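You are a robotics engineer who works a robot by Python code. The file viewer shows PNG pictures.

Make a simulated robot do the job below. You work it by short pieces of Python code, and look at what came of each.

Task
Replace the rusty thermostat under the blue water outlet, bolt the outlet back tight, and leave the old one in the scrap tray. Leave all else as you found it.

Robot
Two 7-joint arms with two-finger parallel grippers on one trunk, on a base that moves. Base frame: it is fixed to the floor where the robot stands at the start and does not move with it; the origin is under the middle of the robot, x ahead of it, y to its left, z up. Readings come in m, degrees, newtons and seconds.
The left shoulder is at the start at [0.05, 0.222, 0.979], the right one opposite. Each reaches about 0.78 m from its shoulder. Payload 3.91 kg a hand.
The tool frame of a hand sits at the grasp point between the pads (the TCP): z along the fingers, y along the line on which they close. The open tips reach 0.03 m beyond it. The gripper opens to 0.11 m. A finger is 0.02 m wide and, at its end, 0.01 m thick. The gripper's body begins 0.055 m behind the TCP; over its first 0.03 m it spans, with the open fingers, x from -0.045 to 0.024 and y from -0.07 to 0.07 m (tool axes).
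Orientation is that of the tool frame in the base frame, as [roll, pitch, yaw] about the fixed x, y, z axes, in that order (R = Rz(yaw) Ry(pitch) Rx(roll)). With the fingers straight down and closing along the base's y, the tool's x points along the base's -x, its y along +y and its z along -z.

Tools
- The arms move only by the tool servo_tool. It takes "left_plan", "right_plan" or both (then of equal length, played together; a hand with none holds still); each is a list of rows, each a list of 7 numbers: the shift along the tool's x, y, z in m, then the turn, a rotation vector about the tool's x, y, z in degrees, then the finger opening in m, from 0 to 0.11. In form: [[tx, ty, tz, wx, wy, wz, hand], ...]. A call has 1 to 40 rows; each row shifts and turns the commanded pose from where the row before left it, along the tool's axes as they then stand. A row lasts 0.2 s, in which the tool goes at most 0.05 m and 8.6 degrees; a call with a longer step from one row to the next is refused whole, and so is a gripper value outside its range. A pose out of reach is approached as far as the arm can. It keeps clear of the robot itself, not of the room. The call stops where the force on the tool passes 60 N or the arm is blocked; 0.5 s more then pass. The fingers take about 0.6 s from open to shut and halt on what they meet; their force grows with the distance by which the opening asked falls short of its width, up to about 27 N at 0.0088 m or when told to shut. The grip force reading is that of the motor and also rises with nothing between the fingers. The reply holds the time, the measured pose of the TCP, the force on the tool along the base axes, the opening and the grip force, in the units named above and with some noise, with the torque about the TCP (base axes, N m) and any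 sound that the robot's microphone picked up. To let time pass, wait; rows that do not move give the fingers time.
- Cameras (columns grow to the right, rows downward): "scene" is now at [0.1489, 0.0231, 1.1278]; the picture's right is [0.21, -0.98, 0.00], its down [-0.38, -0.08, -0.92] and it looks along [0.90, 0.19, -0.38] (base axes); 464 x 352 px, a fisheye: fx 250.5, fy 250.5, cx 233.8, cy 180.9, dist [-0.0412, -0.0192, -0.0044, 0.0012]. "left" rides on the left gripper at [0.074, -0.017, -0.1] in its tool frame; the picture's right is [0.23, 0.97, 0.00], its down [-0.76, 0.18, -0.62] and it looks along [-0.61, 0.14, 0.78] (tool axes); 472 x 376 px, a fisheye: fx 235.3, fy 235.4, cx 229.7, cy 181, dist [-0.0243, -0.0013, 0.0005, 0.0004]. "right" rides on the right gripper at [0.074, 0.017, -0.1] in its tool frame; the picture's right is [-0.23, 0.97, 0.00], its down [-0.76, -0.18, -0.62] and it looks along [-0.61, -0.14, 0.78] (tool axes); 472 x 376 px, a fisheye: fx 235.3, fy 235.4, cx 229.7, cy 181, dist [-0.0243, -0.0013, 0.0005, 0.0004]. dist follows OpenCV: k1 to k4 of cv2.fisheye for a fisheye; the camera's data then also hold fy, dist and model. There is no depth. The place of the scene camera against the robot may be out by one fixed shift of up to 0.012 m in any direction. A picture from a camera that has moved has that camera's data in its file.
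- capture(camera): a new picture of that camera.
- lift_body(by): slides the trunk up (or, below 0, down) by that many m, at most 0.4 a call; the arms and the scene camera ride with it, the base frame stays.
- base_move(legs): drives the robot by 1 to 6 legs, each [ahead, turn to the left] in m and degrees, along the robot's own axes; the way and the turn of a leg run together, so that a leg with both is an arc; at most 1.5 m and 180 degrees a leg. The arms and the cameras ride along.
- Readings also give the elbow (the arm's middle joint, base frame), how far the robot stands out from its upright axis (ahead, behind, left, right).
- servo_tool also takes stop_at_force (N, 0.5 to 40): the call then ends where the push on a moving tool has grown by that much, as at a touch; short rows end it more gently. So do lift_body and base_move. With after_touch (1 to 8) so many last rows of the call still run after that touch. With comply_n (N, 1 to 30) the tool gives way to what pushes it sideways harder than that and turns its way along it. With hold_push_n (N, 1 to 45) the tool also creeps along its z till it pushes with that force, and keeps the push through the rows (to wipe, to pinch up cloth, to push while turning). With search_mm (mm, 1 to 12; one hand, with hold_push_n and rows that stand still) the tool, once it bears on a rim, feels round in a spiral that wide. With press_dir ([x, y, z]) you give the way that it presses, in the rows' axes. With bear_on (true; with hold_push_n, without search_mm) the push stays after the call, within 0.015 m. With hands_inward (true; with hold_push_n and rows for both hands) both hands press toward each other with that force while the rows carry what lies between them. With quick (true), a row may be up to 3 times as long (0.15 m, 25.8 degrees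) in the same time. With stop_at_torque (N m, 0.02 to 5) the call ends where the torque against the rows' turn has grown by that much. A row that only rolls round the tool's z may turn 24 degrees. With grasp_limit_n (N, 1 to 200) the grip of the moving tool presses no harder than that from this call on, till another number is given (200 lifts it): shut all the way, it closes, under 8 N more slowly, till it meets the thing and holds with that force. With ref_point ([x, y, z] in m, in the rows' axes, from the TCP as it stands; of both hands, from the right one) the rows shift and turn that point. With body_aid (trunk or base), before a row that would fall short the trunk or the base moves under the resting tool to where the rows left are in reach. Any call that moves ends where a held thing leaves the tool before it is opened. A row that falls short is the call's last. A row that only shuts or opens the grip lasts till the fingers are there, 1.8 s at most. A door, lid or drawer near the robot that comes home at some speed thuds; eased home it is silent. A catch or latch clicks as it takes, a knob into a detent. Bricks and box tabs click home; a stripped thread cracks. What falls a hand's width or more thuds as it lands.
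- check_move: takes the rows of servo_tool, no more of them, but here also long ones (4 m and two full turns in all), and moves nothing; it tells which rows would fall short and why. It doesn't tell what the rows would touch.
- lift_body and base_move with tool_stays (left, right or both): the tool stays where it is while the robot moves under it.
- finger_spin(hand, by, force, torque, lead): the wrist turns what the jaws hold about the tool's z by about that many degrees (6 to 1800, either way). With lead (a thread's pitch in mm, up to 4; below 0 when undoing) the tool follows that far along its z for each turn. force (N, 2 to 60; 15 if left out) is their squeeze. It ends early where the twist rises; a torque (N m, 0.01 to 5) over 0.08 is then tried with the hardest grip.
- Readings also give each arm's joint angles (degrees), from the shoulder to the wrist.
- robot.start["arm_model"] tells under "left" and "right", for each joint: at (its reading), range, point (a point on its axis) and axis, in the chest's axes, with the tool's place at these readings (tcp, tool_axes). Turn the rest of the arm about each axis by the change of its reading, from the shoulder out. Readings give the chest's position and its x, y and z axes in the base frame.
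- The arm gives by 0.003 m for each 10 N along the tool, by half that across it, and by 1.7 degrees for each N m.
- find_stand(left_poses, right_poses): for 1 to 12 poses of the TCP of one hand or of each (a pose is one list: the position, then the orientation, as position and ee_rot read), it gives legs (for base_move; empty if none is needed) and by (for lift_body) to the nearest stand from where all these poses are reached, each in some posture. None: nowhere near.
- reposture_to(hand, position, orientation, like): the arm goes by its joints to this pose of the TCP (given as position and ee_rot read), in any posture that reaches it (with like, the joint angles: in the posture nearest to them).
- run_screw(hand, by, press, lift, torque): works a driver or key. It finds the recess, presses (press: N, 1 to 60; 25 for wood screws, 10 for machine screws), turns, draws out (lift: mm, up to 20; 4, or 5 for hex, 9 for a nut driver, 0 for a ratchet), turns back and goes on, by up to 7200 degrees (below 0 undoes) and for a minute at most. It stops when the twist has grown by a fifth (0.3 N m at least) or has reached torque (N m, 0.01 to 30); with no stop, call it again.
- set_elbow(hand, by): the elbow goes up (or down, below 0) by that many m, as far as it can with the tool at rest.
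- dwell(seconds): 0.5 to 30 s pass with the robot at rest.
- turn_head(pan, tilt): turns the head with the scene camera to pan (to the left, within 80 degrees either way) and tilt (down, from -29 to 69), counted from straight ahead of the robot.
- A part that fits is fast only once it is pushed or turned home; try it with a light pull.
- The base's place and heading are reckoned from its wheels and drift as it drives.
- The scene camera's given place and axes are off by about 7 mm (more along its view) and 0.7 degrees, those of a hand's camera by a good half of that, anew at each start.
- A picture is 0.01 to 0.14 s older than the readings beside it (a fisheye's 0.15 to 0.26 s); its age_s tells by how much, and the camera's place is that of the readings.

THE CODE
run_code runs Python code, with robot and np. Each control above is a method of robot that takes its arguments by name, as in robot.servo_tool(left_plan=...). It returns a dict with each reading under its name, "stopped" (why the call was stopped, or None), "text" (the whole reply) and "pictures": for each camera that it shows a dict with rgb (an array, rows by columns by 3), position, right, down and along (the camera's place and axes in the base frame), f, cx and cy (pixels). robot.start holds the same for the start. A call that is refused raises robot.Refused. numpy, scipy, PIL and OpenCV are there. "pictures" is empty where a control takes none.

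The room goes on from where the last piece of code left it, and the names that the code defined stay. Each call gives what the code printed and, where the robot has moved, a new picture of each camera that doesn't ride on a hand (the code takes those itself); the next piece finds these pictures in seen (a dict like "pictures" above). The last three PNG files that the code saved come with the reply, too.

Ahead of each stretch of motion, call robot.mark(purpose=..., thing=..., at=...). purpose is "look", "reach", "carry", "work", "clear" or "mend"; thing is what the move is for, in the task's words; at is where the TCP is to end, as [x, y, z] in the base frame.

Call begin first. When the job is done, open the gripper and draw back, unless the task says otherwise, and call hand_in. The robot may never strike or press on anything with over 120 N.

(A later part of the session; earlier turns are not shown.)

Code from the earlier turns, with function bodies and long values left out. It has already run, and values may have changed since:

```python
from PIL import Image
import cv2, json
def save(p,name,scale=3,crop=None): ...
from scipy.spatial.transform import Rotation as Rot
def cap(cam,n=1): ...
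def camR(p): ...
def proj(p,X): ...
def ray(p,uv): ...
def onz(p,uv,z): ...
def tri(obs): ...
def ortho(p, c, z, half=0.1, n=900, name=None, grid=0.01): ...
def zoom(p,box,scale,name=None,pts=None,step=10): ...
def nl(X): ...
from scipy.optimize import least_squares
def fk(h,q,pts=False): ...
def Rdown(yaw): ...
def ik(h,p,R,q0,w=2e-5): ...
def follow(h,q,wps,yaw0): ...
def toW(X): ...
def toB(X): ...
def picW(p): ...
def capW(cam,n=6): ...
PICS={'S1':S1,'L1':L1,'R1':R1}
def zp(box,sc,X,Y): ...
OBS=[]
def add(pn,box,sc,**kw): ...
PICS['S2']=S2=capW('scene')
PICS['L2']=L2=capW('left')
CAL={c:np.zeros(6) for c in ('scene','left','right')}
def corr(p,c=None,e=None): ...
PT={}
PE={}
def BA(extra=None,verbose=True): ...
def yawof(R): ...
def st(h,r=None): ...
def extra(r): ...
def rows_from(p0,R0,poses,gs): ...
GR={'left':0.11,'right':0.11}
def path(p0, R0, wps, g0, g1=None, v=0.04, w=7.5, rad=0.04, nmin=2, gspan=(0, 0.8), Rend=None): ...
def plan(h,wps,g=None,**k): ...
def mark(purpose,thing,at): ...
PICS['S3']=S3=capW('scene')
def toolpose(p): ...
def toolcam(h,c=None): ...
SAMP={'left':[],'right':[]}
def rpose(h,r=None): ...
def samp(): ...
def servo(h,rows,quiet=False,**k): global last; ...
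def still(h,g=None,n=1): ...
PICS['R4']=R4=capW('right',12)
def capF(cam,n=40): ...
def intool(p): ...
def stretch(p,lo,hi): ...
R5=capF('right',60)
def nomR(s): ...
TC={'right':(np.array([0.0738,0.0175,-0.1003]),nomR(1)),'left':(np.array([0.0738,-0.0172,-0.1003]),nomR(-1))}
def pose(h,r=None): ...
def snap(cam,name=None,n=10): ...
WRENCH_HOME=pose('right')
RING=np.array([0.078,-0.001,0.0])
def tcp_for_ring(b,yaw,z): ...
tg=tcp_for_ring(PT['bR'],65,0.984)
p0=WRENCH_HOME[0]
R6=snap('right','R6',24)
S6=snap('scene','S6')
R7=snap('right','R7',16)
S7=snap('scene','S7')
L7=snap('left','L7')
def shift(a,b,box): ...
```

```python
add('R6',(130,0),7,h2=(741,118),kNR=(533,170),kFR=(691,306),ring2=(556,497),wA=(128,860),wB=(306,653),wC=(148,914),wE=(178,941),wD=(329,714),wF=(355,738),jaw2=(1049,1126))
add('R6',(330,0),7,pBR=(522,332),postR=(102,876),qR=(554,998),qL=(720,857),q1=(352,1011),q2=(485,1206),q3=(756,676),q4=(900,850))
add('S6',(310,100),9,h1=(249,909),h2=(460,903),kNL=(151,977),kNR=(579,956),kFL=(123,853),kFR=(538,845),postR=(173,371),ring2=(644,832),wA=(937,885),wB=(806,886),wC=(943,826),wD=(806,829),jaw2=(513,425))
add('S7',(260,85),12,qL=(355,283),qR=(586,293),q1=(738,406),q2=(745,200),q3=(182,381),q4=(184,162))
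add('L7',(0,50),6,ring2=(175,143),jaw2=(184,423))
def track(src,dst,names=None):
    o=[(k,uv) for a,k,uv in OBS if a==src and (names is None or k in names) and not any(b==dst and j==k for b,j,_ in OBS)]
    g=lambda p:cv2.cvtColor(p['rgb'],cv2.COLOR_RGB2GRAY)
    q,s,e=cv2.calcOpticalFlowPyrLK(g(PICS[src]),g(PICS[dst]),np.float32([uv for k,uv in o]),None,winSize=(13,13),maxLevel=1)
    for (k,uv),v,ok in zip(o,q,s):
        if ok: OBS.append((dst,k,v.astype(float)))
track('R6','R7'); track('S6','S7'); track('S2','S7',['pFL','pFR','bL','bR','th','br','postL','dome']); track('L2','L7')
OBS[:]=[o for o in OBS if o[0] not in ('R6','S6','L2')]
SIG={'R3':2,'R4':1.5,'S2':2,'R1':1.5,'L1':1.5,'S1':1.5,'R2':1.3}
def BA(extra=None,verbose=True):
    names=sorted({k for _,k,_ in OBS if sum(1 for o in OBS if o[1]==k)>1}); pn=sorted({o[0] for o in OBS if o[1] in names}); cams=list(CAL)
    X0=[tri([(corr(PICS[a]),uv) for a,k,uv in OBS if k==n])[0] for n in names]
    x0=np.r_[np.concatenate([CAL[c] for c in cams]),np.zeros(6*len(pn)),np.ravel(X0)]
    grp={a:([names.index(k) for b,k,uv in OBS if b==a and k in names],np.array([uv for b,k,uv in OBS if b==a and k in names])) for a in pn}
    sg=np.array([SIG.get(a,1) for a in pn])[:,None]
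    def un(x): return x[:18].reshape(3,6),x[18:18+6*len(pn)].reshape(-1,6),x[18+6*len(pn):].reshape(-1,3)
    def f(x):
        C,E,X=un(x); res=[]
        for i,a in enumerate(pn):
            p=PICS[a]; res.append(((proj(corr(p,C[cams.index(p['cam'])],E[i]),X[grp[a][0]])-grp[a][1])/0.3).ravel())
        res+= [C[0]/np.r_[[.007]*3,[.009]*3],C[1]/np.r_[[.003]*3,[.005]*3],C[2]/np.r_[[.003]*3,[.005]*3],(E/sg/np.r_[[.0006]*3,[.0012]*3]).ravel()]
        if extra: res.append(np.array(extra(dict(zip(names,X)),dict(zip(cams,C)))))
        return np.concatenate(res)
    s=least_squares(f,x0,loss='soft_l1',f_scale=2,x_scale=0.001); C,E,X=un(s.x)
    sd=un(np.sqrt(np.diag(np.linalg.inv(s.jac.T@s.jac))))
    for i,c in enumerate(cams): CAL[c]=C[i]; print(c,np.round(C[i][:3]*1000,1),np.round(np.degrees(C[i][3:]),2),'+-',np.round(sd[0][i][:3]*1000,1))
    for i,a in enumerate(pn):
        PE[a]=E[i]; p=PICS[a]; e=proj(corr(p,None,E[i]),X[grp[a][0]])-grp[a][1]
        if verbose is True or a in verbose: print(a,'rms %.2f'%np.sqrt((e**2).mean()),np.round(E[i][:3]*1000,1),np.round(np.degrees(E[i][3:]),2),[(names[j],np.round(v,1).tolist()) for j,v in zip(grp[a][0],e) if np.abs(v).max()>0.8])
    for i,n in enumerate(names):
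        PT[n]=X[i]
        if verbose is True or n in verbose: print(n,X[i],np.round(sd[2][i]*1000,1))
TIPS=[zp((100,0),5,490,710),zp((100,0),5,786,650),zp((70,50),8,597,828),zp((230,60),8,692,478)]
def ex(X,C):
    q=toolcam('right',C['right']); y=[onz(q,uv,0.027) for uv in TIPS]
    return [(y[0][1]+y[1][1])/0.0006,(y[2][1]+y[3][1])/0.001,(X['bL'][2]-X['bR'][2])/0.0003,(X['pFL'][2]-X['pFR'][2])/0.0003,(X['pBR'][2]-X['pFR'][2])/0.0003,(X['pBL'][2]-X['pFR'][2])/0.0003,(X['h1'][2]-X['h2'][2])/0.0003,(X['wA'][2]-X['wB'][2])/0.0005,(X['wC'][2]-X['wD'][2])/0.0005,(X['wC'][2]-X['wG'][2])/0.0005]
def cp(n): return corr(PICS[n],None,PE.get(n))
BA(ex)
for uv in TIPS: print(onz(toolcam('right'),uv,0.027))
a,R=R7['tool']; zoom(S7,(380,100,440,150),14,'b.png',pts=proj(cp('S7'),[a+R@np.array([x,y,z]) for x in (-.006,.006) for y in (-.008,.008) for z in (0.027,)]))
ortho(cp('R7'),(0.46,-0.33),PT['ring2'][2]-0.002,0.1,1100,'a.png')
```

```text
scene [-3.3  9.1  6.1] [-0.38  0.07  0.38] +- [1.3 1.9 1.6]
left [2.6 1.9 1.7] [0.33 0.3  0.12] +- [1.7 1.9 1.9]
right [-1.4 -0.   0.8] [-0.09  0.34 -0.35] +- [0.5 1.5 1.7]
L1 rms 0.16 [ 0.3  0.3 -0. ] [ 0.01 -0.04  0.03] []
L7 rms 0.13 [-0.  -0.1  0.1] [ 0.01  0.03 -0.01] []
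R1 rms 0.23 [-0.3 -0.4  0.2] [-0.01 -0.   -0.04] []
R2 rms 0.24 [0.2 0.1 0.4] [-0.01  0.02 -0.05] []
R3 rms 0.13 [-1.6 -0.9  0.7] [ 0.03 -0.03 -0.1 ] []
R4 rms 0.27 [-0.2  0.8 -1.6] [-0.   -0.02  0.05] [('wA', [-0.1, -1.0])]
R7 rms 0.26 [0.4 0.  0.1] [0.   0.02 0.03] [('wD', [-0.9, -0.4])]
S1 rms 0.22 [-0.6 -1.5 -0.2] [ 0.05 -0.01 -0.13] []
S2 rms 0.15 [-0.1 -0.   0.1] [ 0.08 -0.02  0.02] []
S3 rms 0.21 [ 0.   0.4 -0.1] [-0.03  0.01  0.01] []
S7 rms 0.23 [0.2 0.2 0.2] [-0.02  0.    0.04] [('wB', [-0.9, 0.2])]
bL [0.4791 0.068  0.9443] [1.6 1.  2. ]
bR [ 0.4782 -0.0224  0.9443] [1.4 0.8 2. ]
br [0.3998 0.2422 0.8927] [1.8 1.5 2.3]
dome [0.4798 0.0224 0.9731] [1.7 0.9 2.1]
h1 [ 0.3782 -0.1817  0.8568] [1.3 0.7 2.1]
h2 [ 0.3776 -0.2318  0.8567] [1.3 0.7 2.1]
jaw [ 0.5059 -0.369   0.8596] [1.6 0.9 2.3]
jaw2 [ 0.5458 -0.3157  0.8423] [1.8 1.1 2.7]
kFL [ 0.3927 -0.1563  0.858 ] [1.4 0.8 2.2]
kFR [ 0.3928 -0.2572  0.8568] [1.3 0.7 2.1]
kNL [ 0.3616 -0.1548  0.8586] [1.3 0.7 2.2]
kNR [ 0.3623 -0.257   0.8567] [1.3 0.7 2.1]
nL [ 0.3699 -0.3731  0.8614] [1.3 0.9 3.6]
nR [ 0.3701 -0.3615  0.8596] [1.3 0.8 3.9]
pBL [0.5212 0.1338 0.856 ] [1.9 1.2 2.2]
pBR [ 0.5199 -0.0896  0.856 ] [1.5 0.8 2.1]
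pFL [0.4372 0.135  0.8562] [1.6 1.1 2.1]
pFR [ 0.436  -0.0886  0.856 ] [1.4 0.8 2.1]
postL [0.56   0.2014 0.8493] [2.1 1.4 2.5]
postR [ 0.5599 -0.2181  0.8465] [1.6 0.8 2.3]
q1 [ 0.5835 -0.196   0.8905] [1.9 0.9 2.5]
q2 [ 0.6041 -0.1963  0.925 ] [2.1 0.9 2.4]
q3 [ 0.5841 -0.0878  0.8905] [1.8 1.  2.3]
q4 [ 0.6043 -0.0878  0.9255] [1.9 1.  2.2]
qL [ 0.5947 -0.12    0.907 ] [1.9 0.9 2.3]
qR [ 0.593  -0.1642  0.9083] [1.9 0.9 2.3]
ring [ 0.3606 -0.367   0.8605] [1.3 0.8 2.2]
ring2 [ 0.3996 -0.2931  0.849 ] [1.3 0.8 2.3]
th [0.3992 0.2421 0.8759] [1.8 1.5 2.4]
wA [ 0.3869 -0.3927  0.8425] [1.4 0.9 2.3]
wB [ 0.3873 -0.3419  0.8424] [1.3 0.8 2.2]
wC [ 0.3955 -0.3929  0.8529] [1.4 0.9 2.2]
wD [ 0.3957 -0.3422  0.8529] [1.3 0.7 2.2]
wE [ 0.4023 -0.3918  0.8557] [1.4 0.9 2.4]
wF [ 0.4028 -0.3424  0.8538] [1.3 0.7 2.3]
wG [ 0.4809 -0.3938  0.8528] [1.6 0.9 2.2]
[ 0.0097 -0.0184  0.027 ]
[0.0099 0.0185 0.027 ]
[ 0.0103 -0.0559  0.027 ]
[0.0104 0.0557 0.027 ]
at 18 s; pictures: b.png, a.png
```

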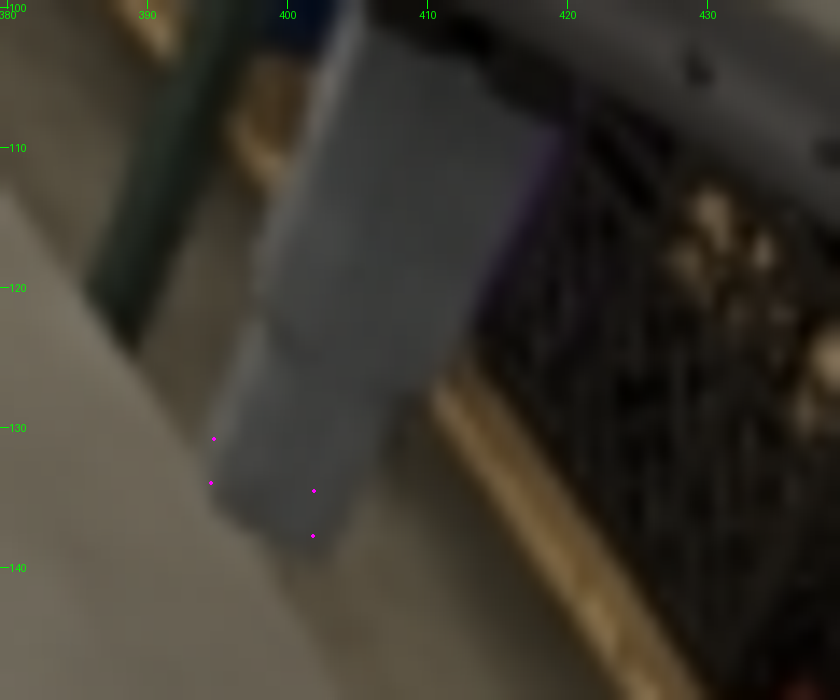

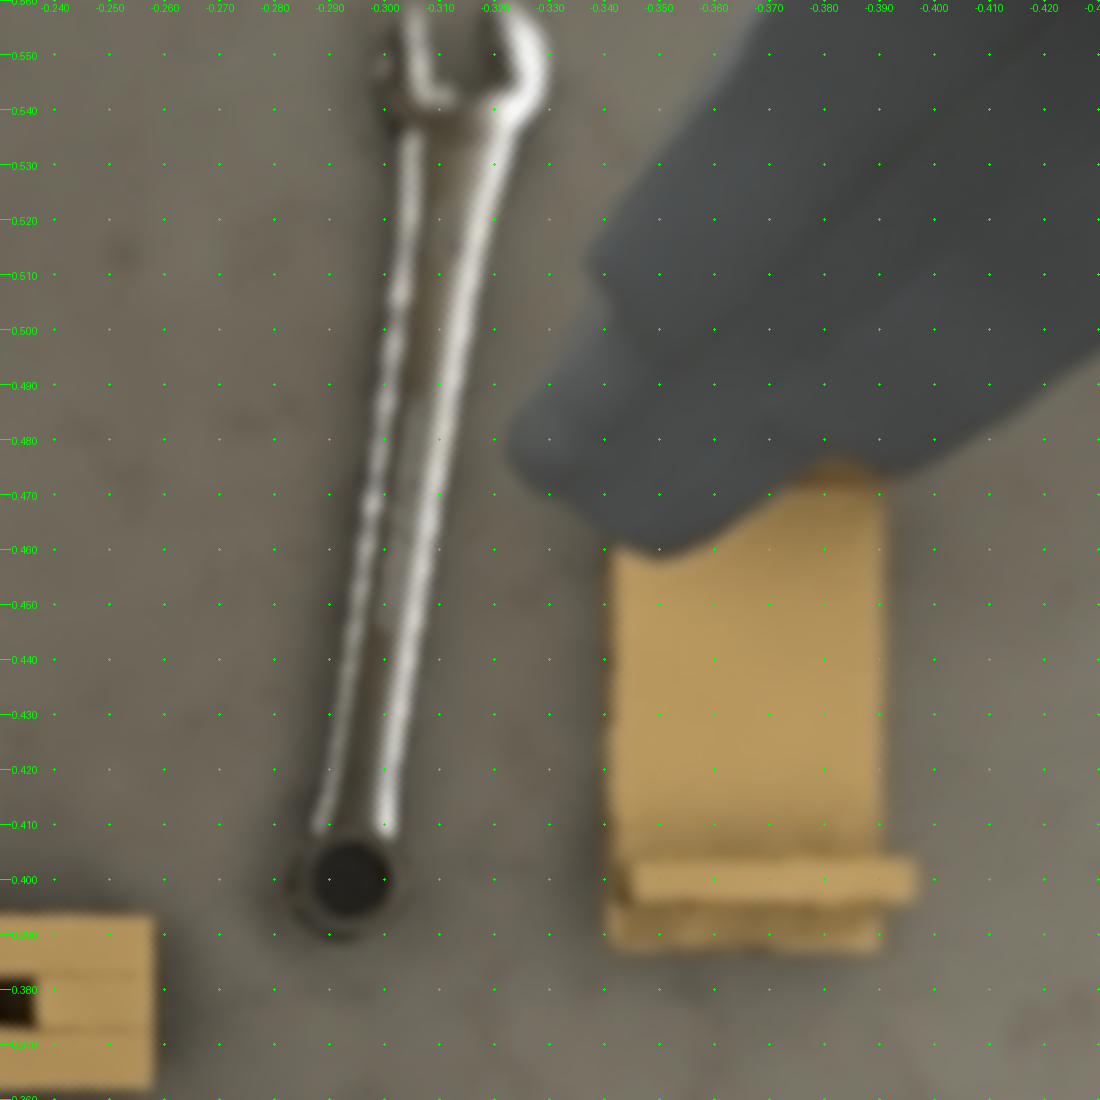

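```python
mark('mend','wrench',(0.4775,-0.3048,0.868))
r=servo('right',plan('right',[((0.4775,-0.3048,0.92),172.1),((0.4775,-0.3048,0.885),172.1)],g=0.026,v=0.03)+still('right',0.026,2))
R8=snap('right','R8',12); S8=snap('scene','S8',8)
ortho(corr(R8),(0.46,-0.33),0.845,0.1,1100,'a.png')
zoom(R8,(60,0,372,220),4,'b.png',pts=proj(corr(R8),list(PT.values())))
```

```text
right p [ 0.4787 -0.3054  0.8861] yaw 172.0 z [-0.003 -0.001 -1.   ] F [ 1.1 -0.1 -0.6] T [-0.01 -0.04 -0.02] open 0.026 g 0.2 q [ 107.   53. -118.   91.  -80.   76. -137.] stop None
   > left_mean force: [0.03, -0.4, -0.15]
   > right_mean force: [0.05, 0.18, -0.63]
   > right joints allow a turn about the tool's z of: [310.0, -30.0]
at 20 s; pictures: scene, a.png, b.png
```

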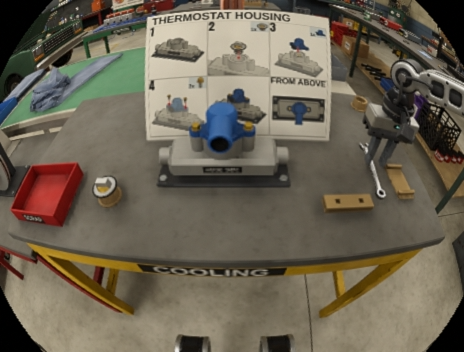

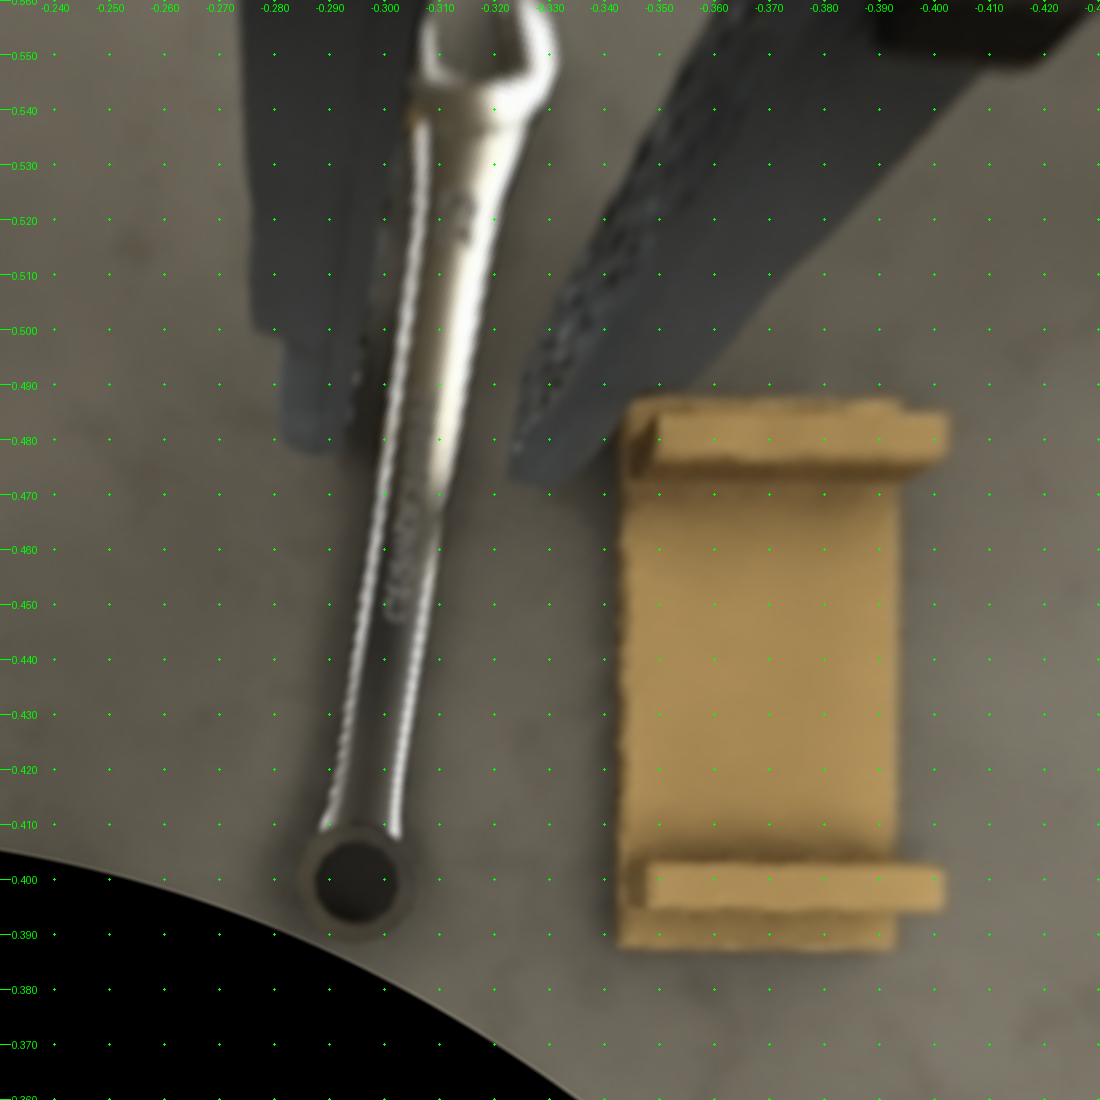

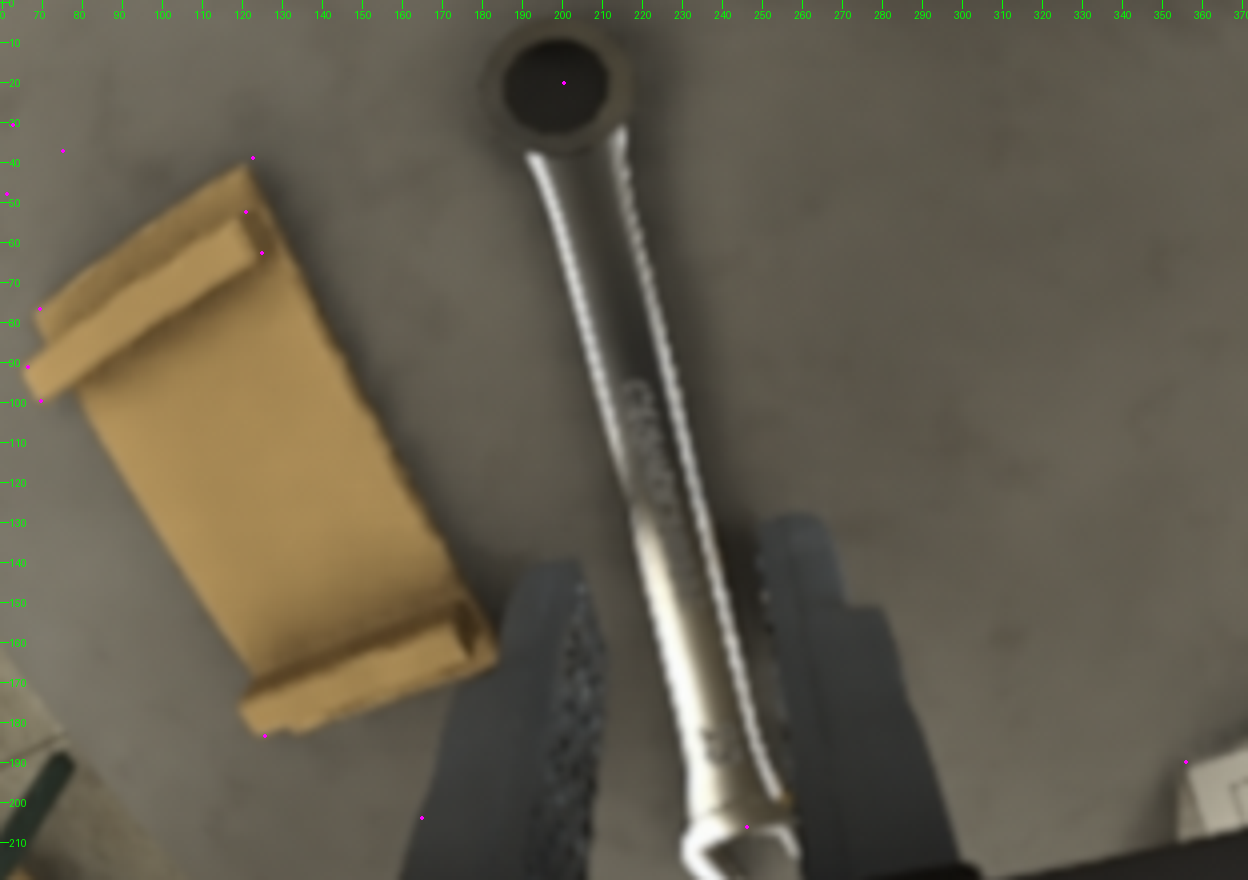

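```python
R8f=snap('right',None,60)
ortho(stretch(corr(R8f),25,85),(0.3995,-0.295),0.847,0.014,700,'a.png',grid=0.005)
add('R8',(60,0),4,ring2=(556,87),wA=(32,314),wB=(246,164),wC=(20,372),wD=(238,216),wE=(38,405),wF=(258,260),wG=(258,736),postR=(1178,764),jaw2=(747,829))
def rel(h,d=(0,0,0),yaw=0,n=1,g=None):
    a,R=pose(h); g=GR[h] if g is None else g
    return rows_from(a,R,[(a+np.array(d)*t,Rot.from_euler('z',yaw*t,degrees=True).as_matrix()@R) for t in np.arange(1,n+1)/n],[g]*n)
r=servo('right',rel('right',(-0.0005,-0.0008,-0.010),n=3)+rel('right',(0,0,-0.018),n=15),stop_at_force=3)
last=robot.dwell(seconds=0.5); st('right'); extra(last)
R9=snap('right','R9',8); S9=snap('scene','S9',8)
zoom(R9,(60,0,372,220),4,'b.png'); zoom(S9,(334,110,434,210),8,'c.png')
```

```text
right p [ 0.4774 -0.3049  0.8704] yaw 172.0 z [-0.003 -0.001 -1.   ] F [-0.7 -0.3  0.3] T [-0.04 -0.04 -0.01] open 0.026 g 0.0 q [ 105.   53. -118.   91.  -81.   74. -137.] stop stopped in row 11 (right hand): the force on the tool changed by as much as was asked; the commanded pose now lies on the row's line, as far along as the tool got
   > right joints allow a turn about the tool's z of: [310.0, -30.0]
   > stopped in row 11 (right hand): the force on the tool changed by as much as was asked; the commanded pose now lies on the row's line, as far along as the tool got
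right p [ 0.4773 -0.3067  0.8695] yaw 172.0 z [-0.004 -0.001 -1.   ] F [0.6 0.1 0.2] T [0.   0.   0.02] open 0.026 g 0.1 q [ 105.   53. -118.   91.  -81.   74. -137.] stop None
   > left_mean force: [-0.41, 0.19, -0.22]
   > right_mean force: [0.28, -0.09, 0.72]
at 24 s; pictures: scene, a.png, b.png, c.png
```

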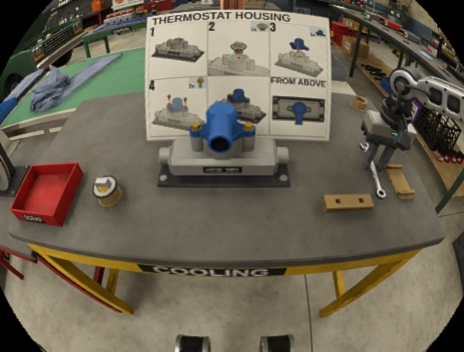

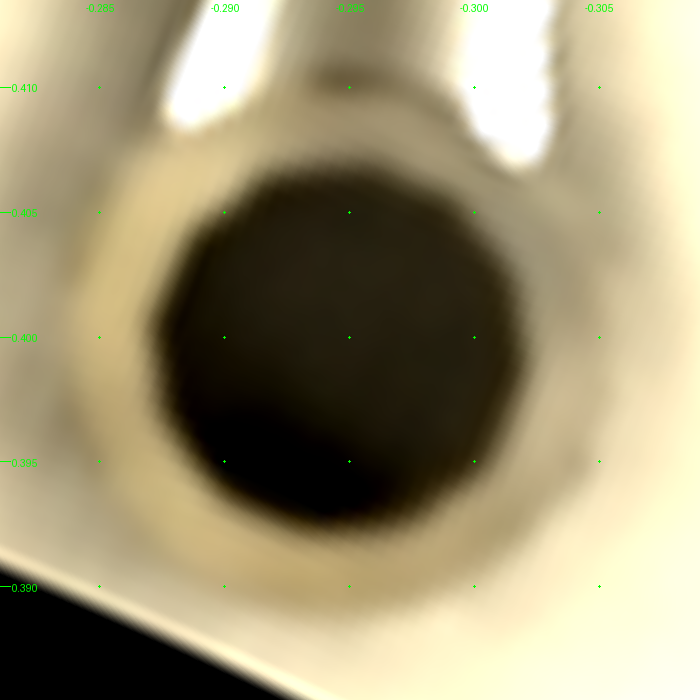

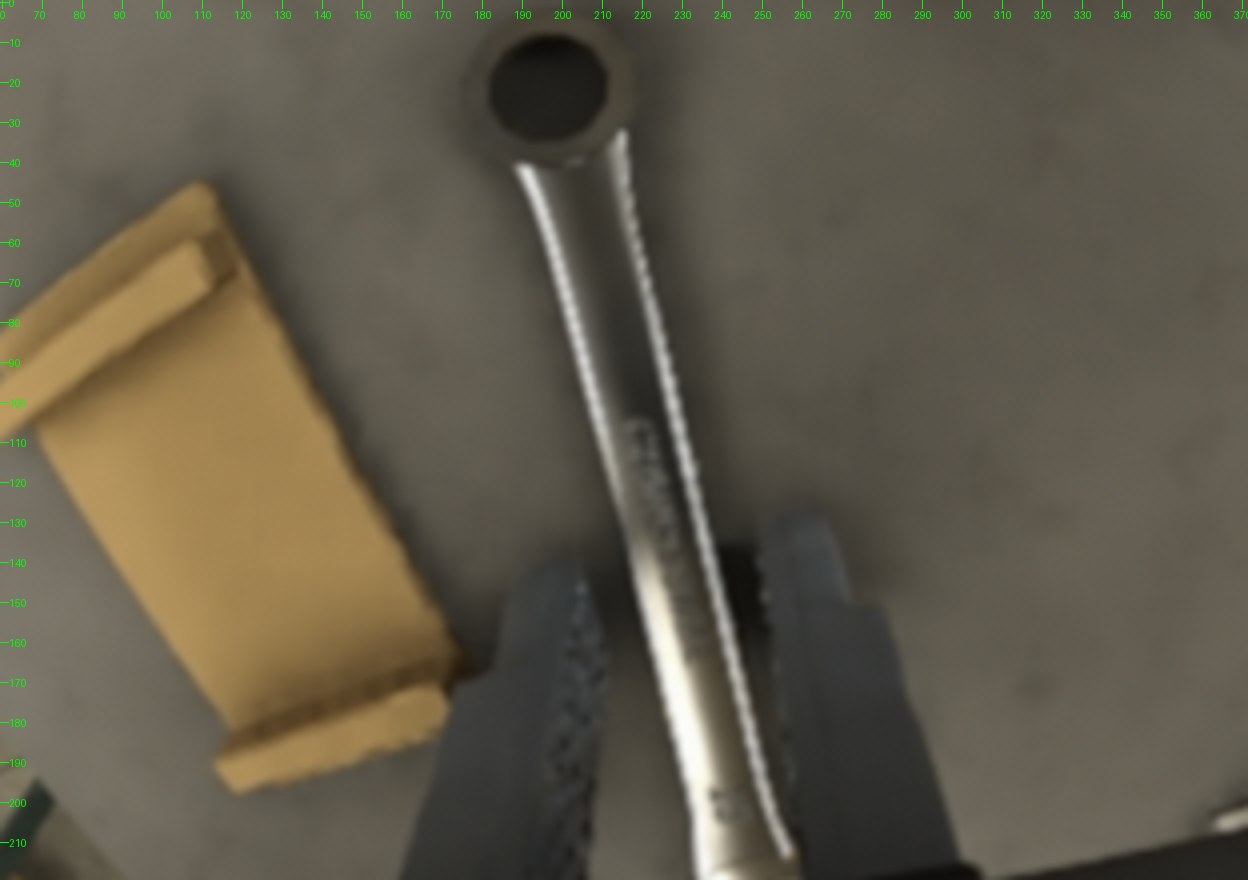

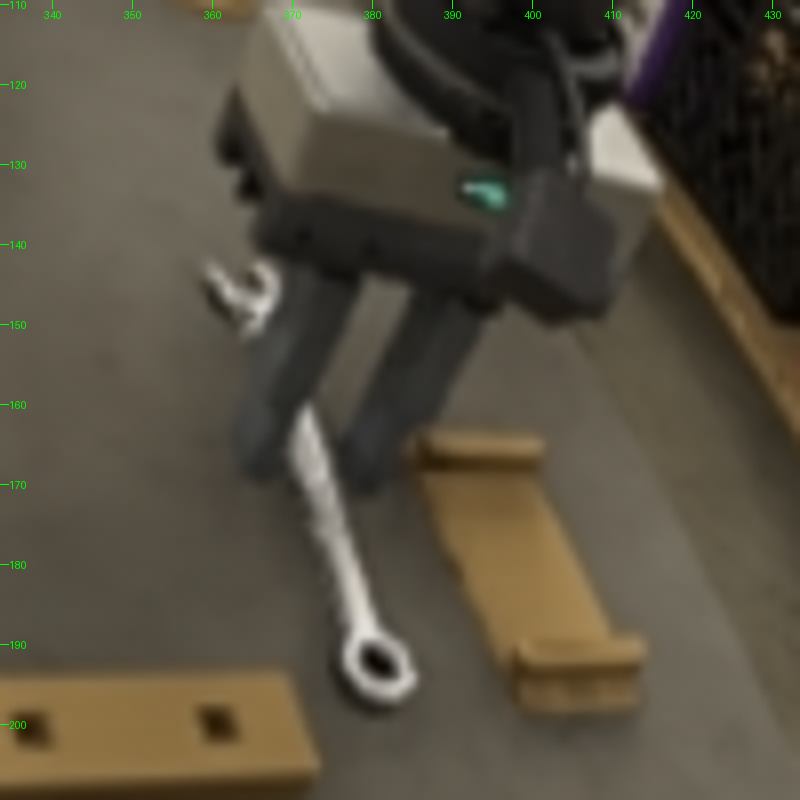

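```python
mark('mend','wrench',(0.439,-0.368,0.880))
r=servo('right',rel('right',(0,0,-0.0004))+still('right',0.0),grasp_limit_n=10)
R10=snap('right',None,4)
a,R=pose('right')
r=servo('right',plan('right',[((a[0],a[1],0.889),None),((0.439,-0.368,0.889),179.3),((0.439,-0.368,0.885),179.3)],v=0.014,rad=0.006))
R11=snap('right',None,6); S11=snap('scene',None,6)
zoom(R10,(100,0,372,220),4,'a.png');zoom(R11,(100,0,372,220),4,'b.png'); zoom(S11,(344,110,444,220),8,'c.png')
```

```text
right p [ 0.4776 -0.306   0.8699] yaw 171.9 z [ 0.001 -0.001 -1.   ] F [-0.3 -0.4  2.5] T [ 0.02  0.06 -0.02] open 0.0133 g 8.2 q [ 105.   53. -118.   92.  -81.   74. -137.] stop None
   > right joints allow a turn about the tool's z of: [310.0, -30.0]
right p [ 0.4383 -0.3682  0.884 ] yaw 179.2 z [-0.002  0.001 -1.   ] F [-0.1 -0.1 -0.9] T [ 0.01  0.03 -0.03] open 0.0133 g 8.4 q [ 108.   66. -118.   97.  -84.   78. -150.] stop None
   > right joints allow a turn about the tool's z of: [320.0, -20.0]
at 28 s; pictures: scene, a.png, b.png, c.png
```

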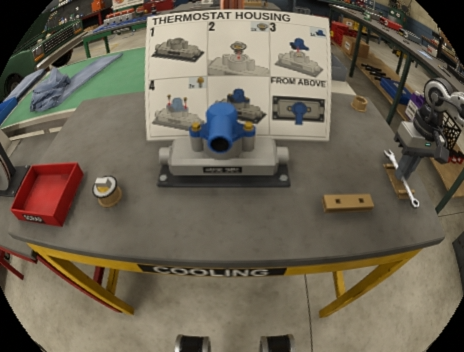

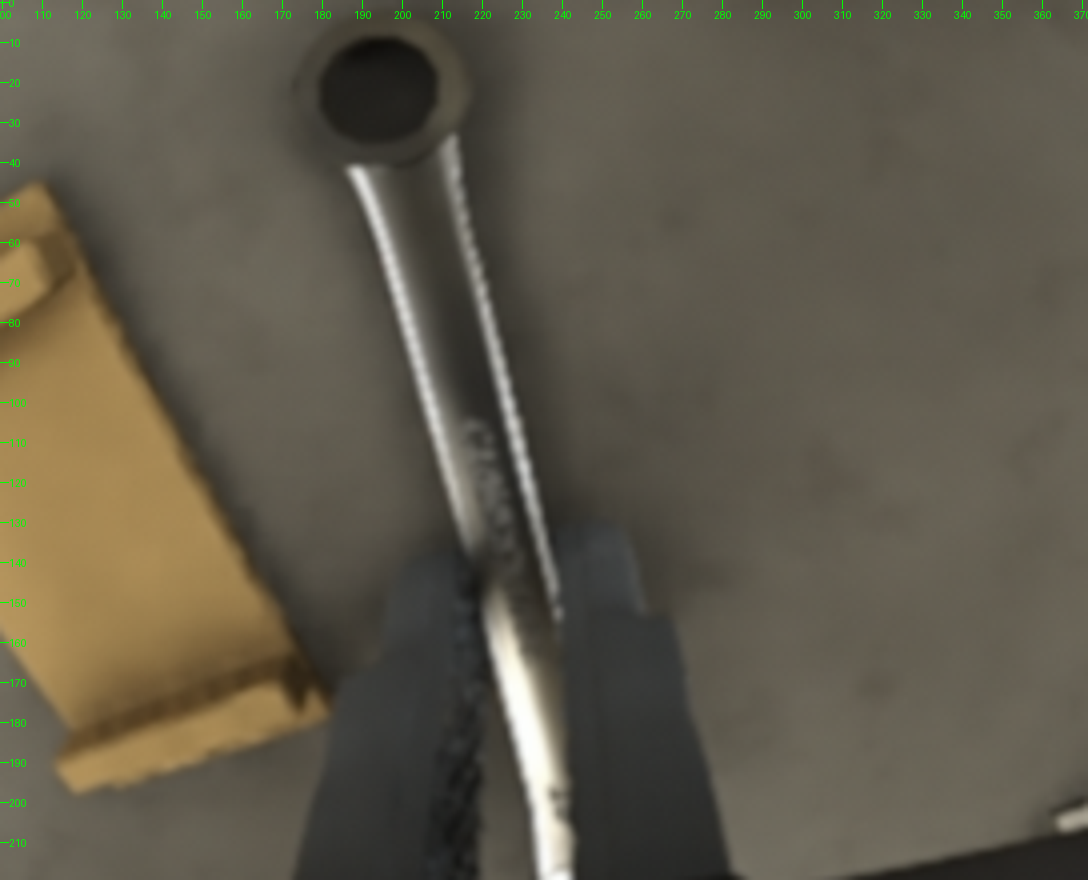

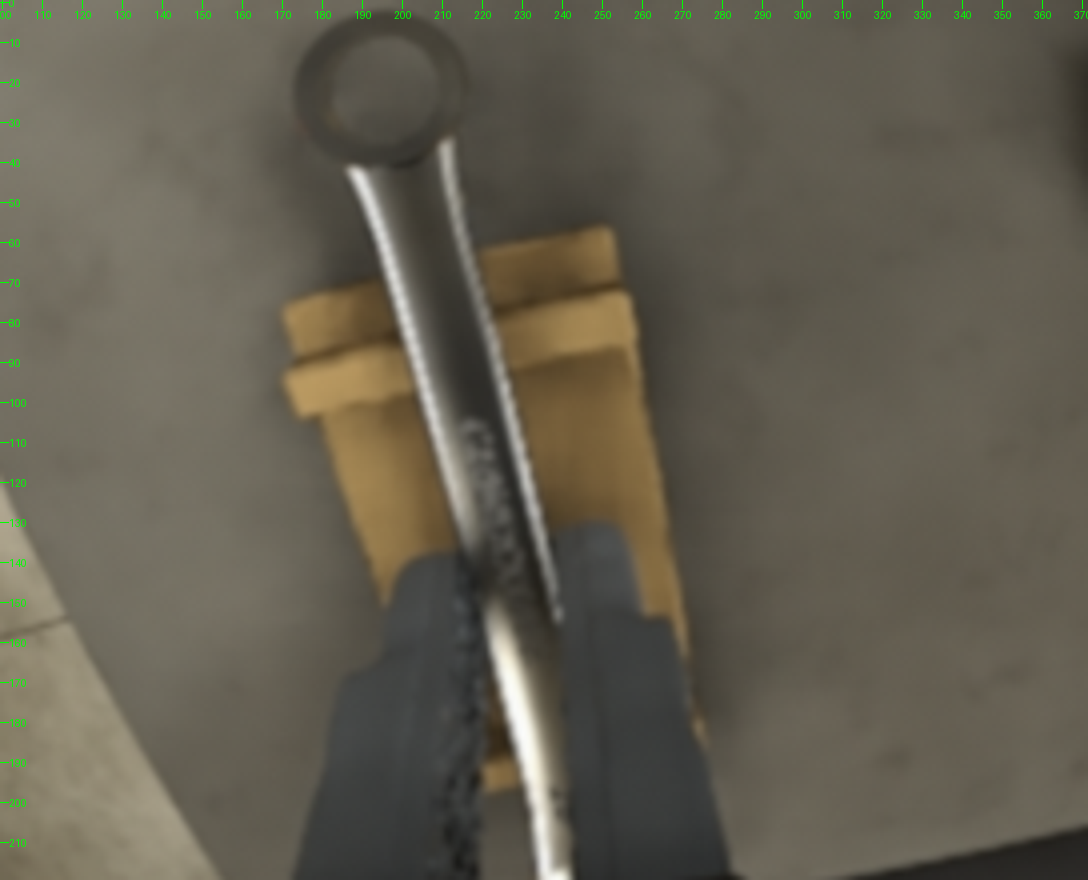

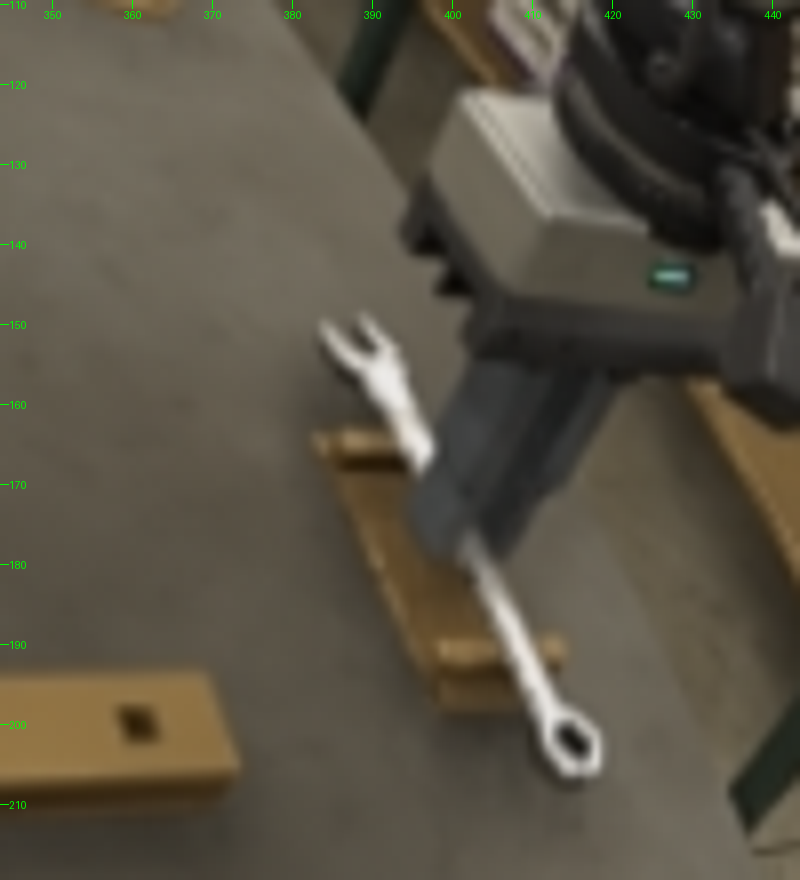

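```python
mark('mend','wrench',(0.439,-0.368,0.874))
r=servo('right',rel('right',(0,0,-0.008),n=10),stop_at_force=2)
r=servo('right',still('right',0.022))
r=servo('right',rel('right',(0,0,-0.012),n=10),stop_at_force=3)
last=robot.dwell(seconds=0.5); st('right'); extra(last)
R12=snap('right','R12',6); S12=snap('scene',None,6)
zoom(R12,(100,0,372,220),4,'b.png'); zoom(S12,(344,110,444,220),8,'c.png')
```

```text
right p [ 0.4383 -0.3674  0.8827] yaw 179.3 z [-0.003 -0.001 -1.   ] F [-0.7 -0.2  0.5] T [ 0.01 -0.04  0.02] open 0.0133 g 8.2 q [ 108.   66. -118.   98.  -84.   78. -150.] stop stopped in row 4 (right hand): the force on the tool changed by as much as was asked; the commanded pose now lies on the row's line, as far along as the tool got
   > right joints allow a turn about the tool's z of: [320.0, -20.0]
   > stopped in row 4 (right hand): the force on the tool changed by as much as was asked; the commanded pose now lies on the row's line, as far along as the tool got
right p [ 0.4383 -0.3673  0.8827] yaw 179.3 z [-0.003 -0.001 -1.   ] F [-0.3 -0.2  0.5] T [ 0.02  0.02 -0.02] open 0.0221 g 0.0 q [ 108.   66. -118.   98.  -84.   78. -150.] stop None
   > left_mean force: [-0.1, -0.06, -0.14]
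   > right_mean force: [0.2, -0.21, 0.02]
   > right joints allow a turn about the tool's z of: [320.0, -20.0]
right p [ 0.439  -0.3666  0.873 ] yaw 179.3 z [-0.004 -0.003 -1.   ] F [-0.2 -0.2  0.5] T [ 0.02 -0.01  0.01] open 0.0221 g 0.1 q [ 107.   66. -118.   97.  -85.   77. -150.] stop stopped in row 10 (right hand): the force on the tool changed by as much as was asked; the commanded pose now lies on the row's line, as far along as the tool got
   > right joints allow a turn about the tool's z of: [320.0, -20.0]
   > stopped in row 10 (right hand): the force on the tool changed by as much as was asked; the commanded pose now lies on the row's line, as far along as the tool got
right p [ 0.439  -0.3667  0.873 ] yaw 179.3 z [-0.004 -0.003 -1.   ] F [ 0.3 -0.1 -0.4] T [ 0.02 -0.02 -0.01] open 0.0221 g 0.0 q [ 107.   66. -118.   97.  -85.   77. -150.] stop None
   > left_mean force: [0.01, -0.23, 0.32]
   > right_mean force: [0.2, 0.26, -0.01]
at 33 s; pictures: scene, b.png, c.png
```

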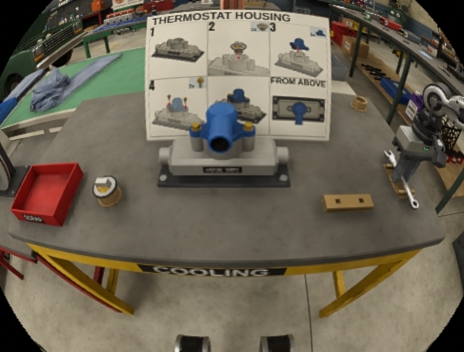

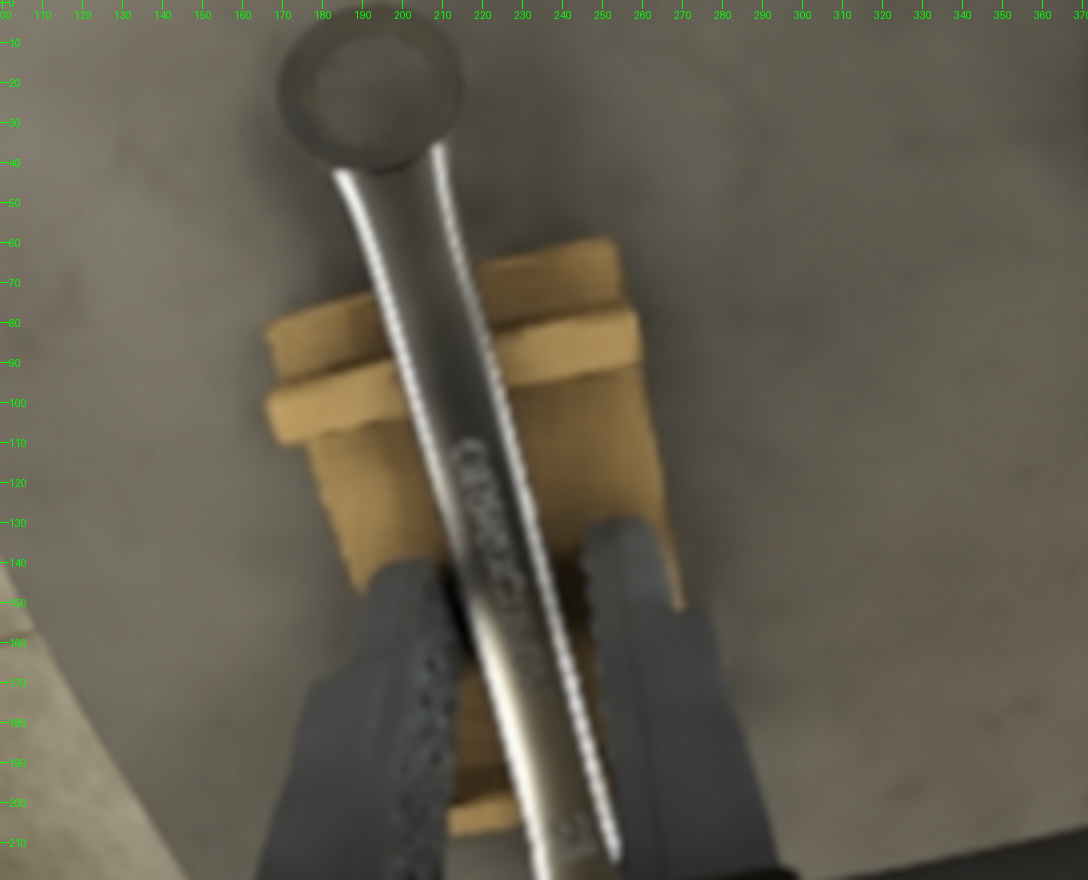

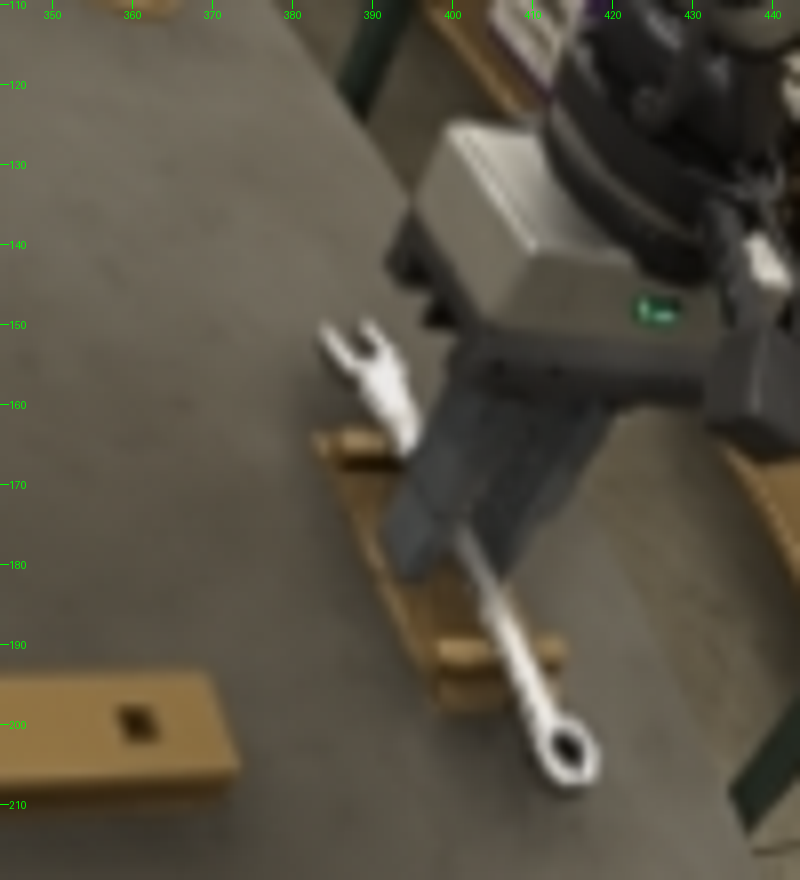

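```python
mark('mend','wrench',(0.439,-0.367,0.877))
r=servo('right',rel('right',(0,-0.0005,0.0007))+still('right',0.0),quiet=True)
WRENCH_HOME=pose('right')
seq=[snap('right',None,4)]
r=servo('right',still('right',0.0,2)+rel('right',(0,0,0.003),n=2),grasp_limit_n=200)
seq.append(snap('right',None,4))
for i in range(3):
    last=robot.dwell(seconds=0.8); print(last['right_opening'],last['right_gripper_force'],last['right_wrist_torque']); seq.append(snap('right',None,4))
    if abs(last['right_opening']-0.013)>0.0006: break
def strip(ps,box,sc,name):
    ims=[zoom(p,box,sc) for p in ps]; W=sum(i.width for i in ims); o=Image.new('RGB',(W,ims[0].height)); x=0
    for i in ims: o.paste(i,(x,0)); x+=i.width
    o.save(name)
strip(seq,(165,0,255,225),4,'a.png')
```

```text
right p [ 0.4387 -0.3677  0.8776] yaw 179.3 z [-0.003 -0.002 -1.   ] F [ 0.8  1.  -1.4] T [0.   0.03 0.01] open 0.0127 g 23.9 q [ 107.   66. -118.   98.  -85.   77. -150.] stop None
   > right joints allow a turn about the tool's z of: [320.0, -20.0]
0.0127 24.1 [0.0, 0.03, 0.01]
0.0127 24.4 [-0.02, 0.01, 0.03]
0.0127 23.8 [0.0, -0.05, 0.03]
at 38 s; pictures: scene, a.png
```

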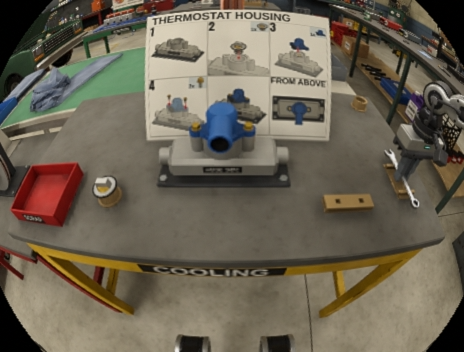

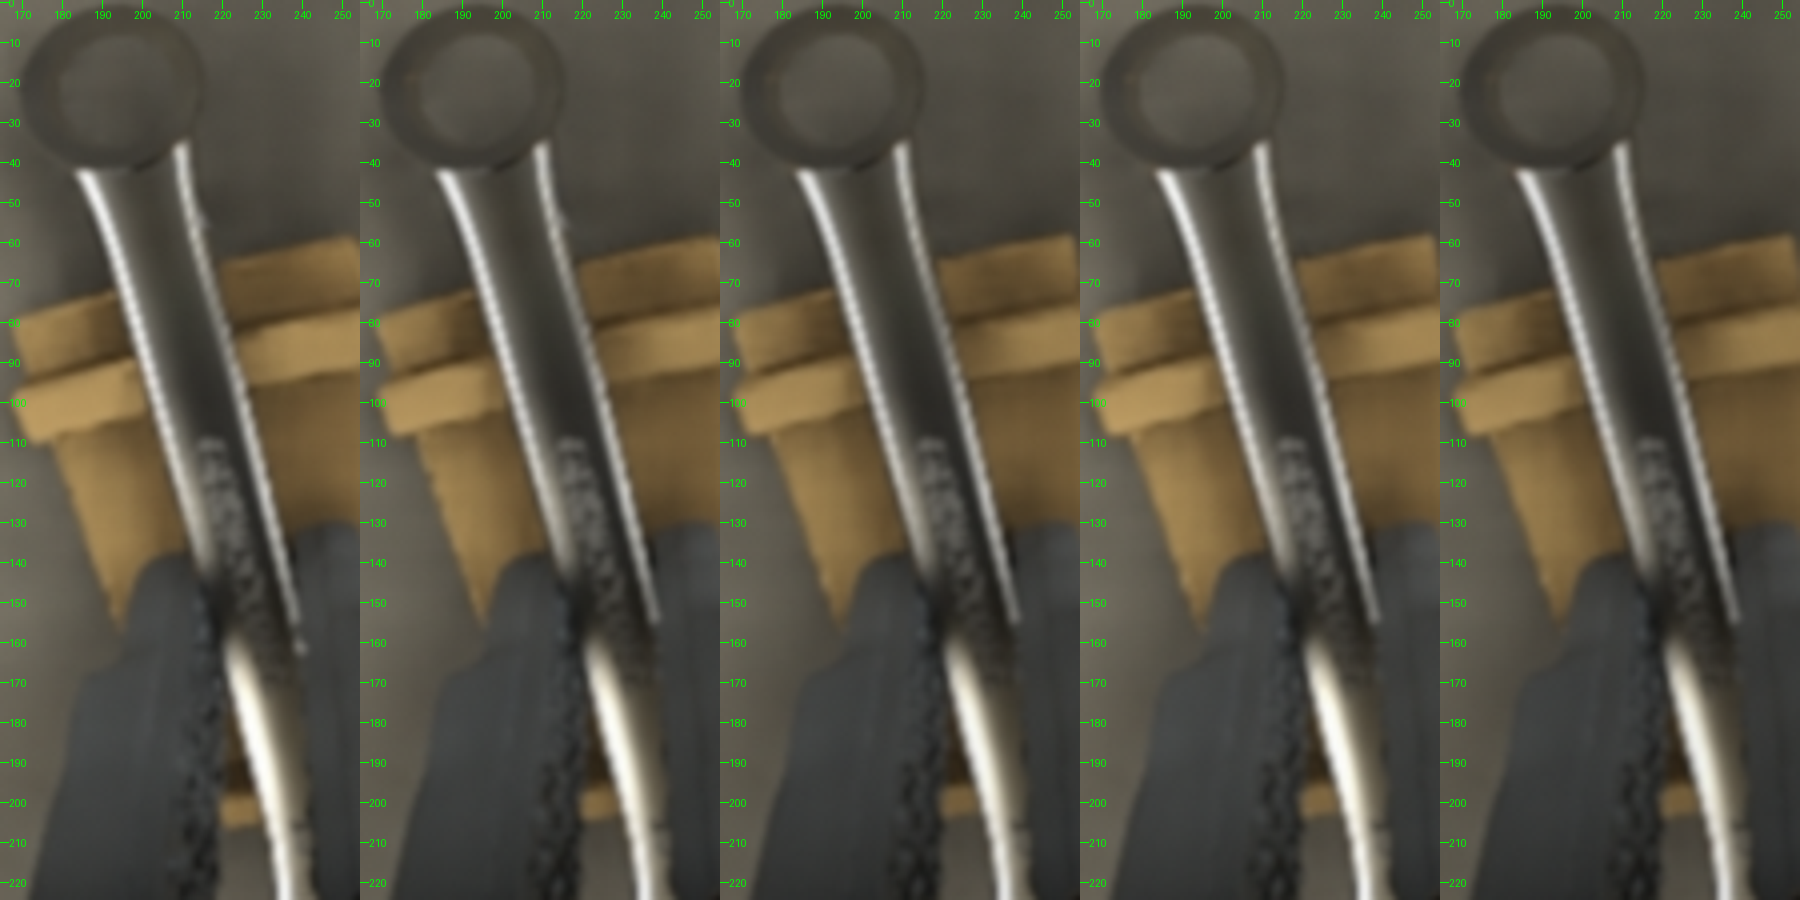

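```python
BA(ex,verbose=['R8','bL','bR','ring2','wC','wA'])
Rg=seq[-1]
RING=onz(toolcam('right'),zp((165,0),4,112.5,88),0.013); print(RING); RING[2]=0
tg=tcp_for_ring(PT['bR'],65,0.977)
mark('carry','wrench',tg)
p0=pose('right')[0]
rows=plan('right',[((p0[0],p0[1],0.915),None),((0.44,-0.24,0.95),125),(tg+[-0.01,-0.03,0.012],75),(tg+[0,0,0.012],65),(tg,65)],v=0.025,w=5.5,rad=0.03)+still('right',None,2)
print(len(rows))
r=servo('right',rows)
R13=snap('right','R13',30); S13=snap('scene','S13'); L13=snap('left')
zoom(R13,(0,0,472,250),3,'a.png',pts=proj(corr(R13),list(PT.values())),step=20)
zoom(R13,(150,0,250,70),12,'b.png')
zoom(S13,(170,70,350,200),7,'c.png')
```

```text
scene [-3.4  8.9  6.4] [-0.4   0.12  0.38] +- [1.3 1.8 1.6]
left [2.5 2.3 1.9] [0.33 0.27 0.15] +- [1.7 1.9 1.9]
right [-1.4 -0.3  0.9] [-0.17  0.32 -0.28] +- [0.5 1.5 1.7]
R8 rms 0.18 [ 0.6 -0.3 -0.1] [-0.01  0.03  0.02] []
bL [0.4797 0.0677 0.944 ] [1.5 0.9 2. ]
bR [ 0.4787 -0.0228  0.9441] [1.4 0.7 2. ]
ring2 [ 0.3998 -0.2935  0.849 ] [1.3 0.6 2.1]
wA [ 0.3869 -0.3928  0.8432] [1.3 0.8 2.1]
wC [ 0.3954 -0.3931  0.8535] [1.3 0.8 2.1]
[0.0792 0.0003 0.013 ]
27
right p [ 0.4431 -0.0948  0.9771] yaw 65.3 z [ 0.003  0.001 -1.   ] F [-0.5 -0.2 -1. ] T [-0.   -0.01  0.  ] open 0.0127 g 23.9 q [ 118.   27. -113.   97.  -67.   78.   -3.] stop None
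   > left_mean force: [0.1, 0.23, 0.05]
   > right_mean force: [-0.19, 0.07, -1.09]
   > right joints allow a turn about the tool's z of: [190.0, -170.0]
at 43 s; pictures: scene, a.png, b.png, c.png
```

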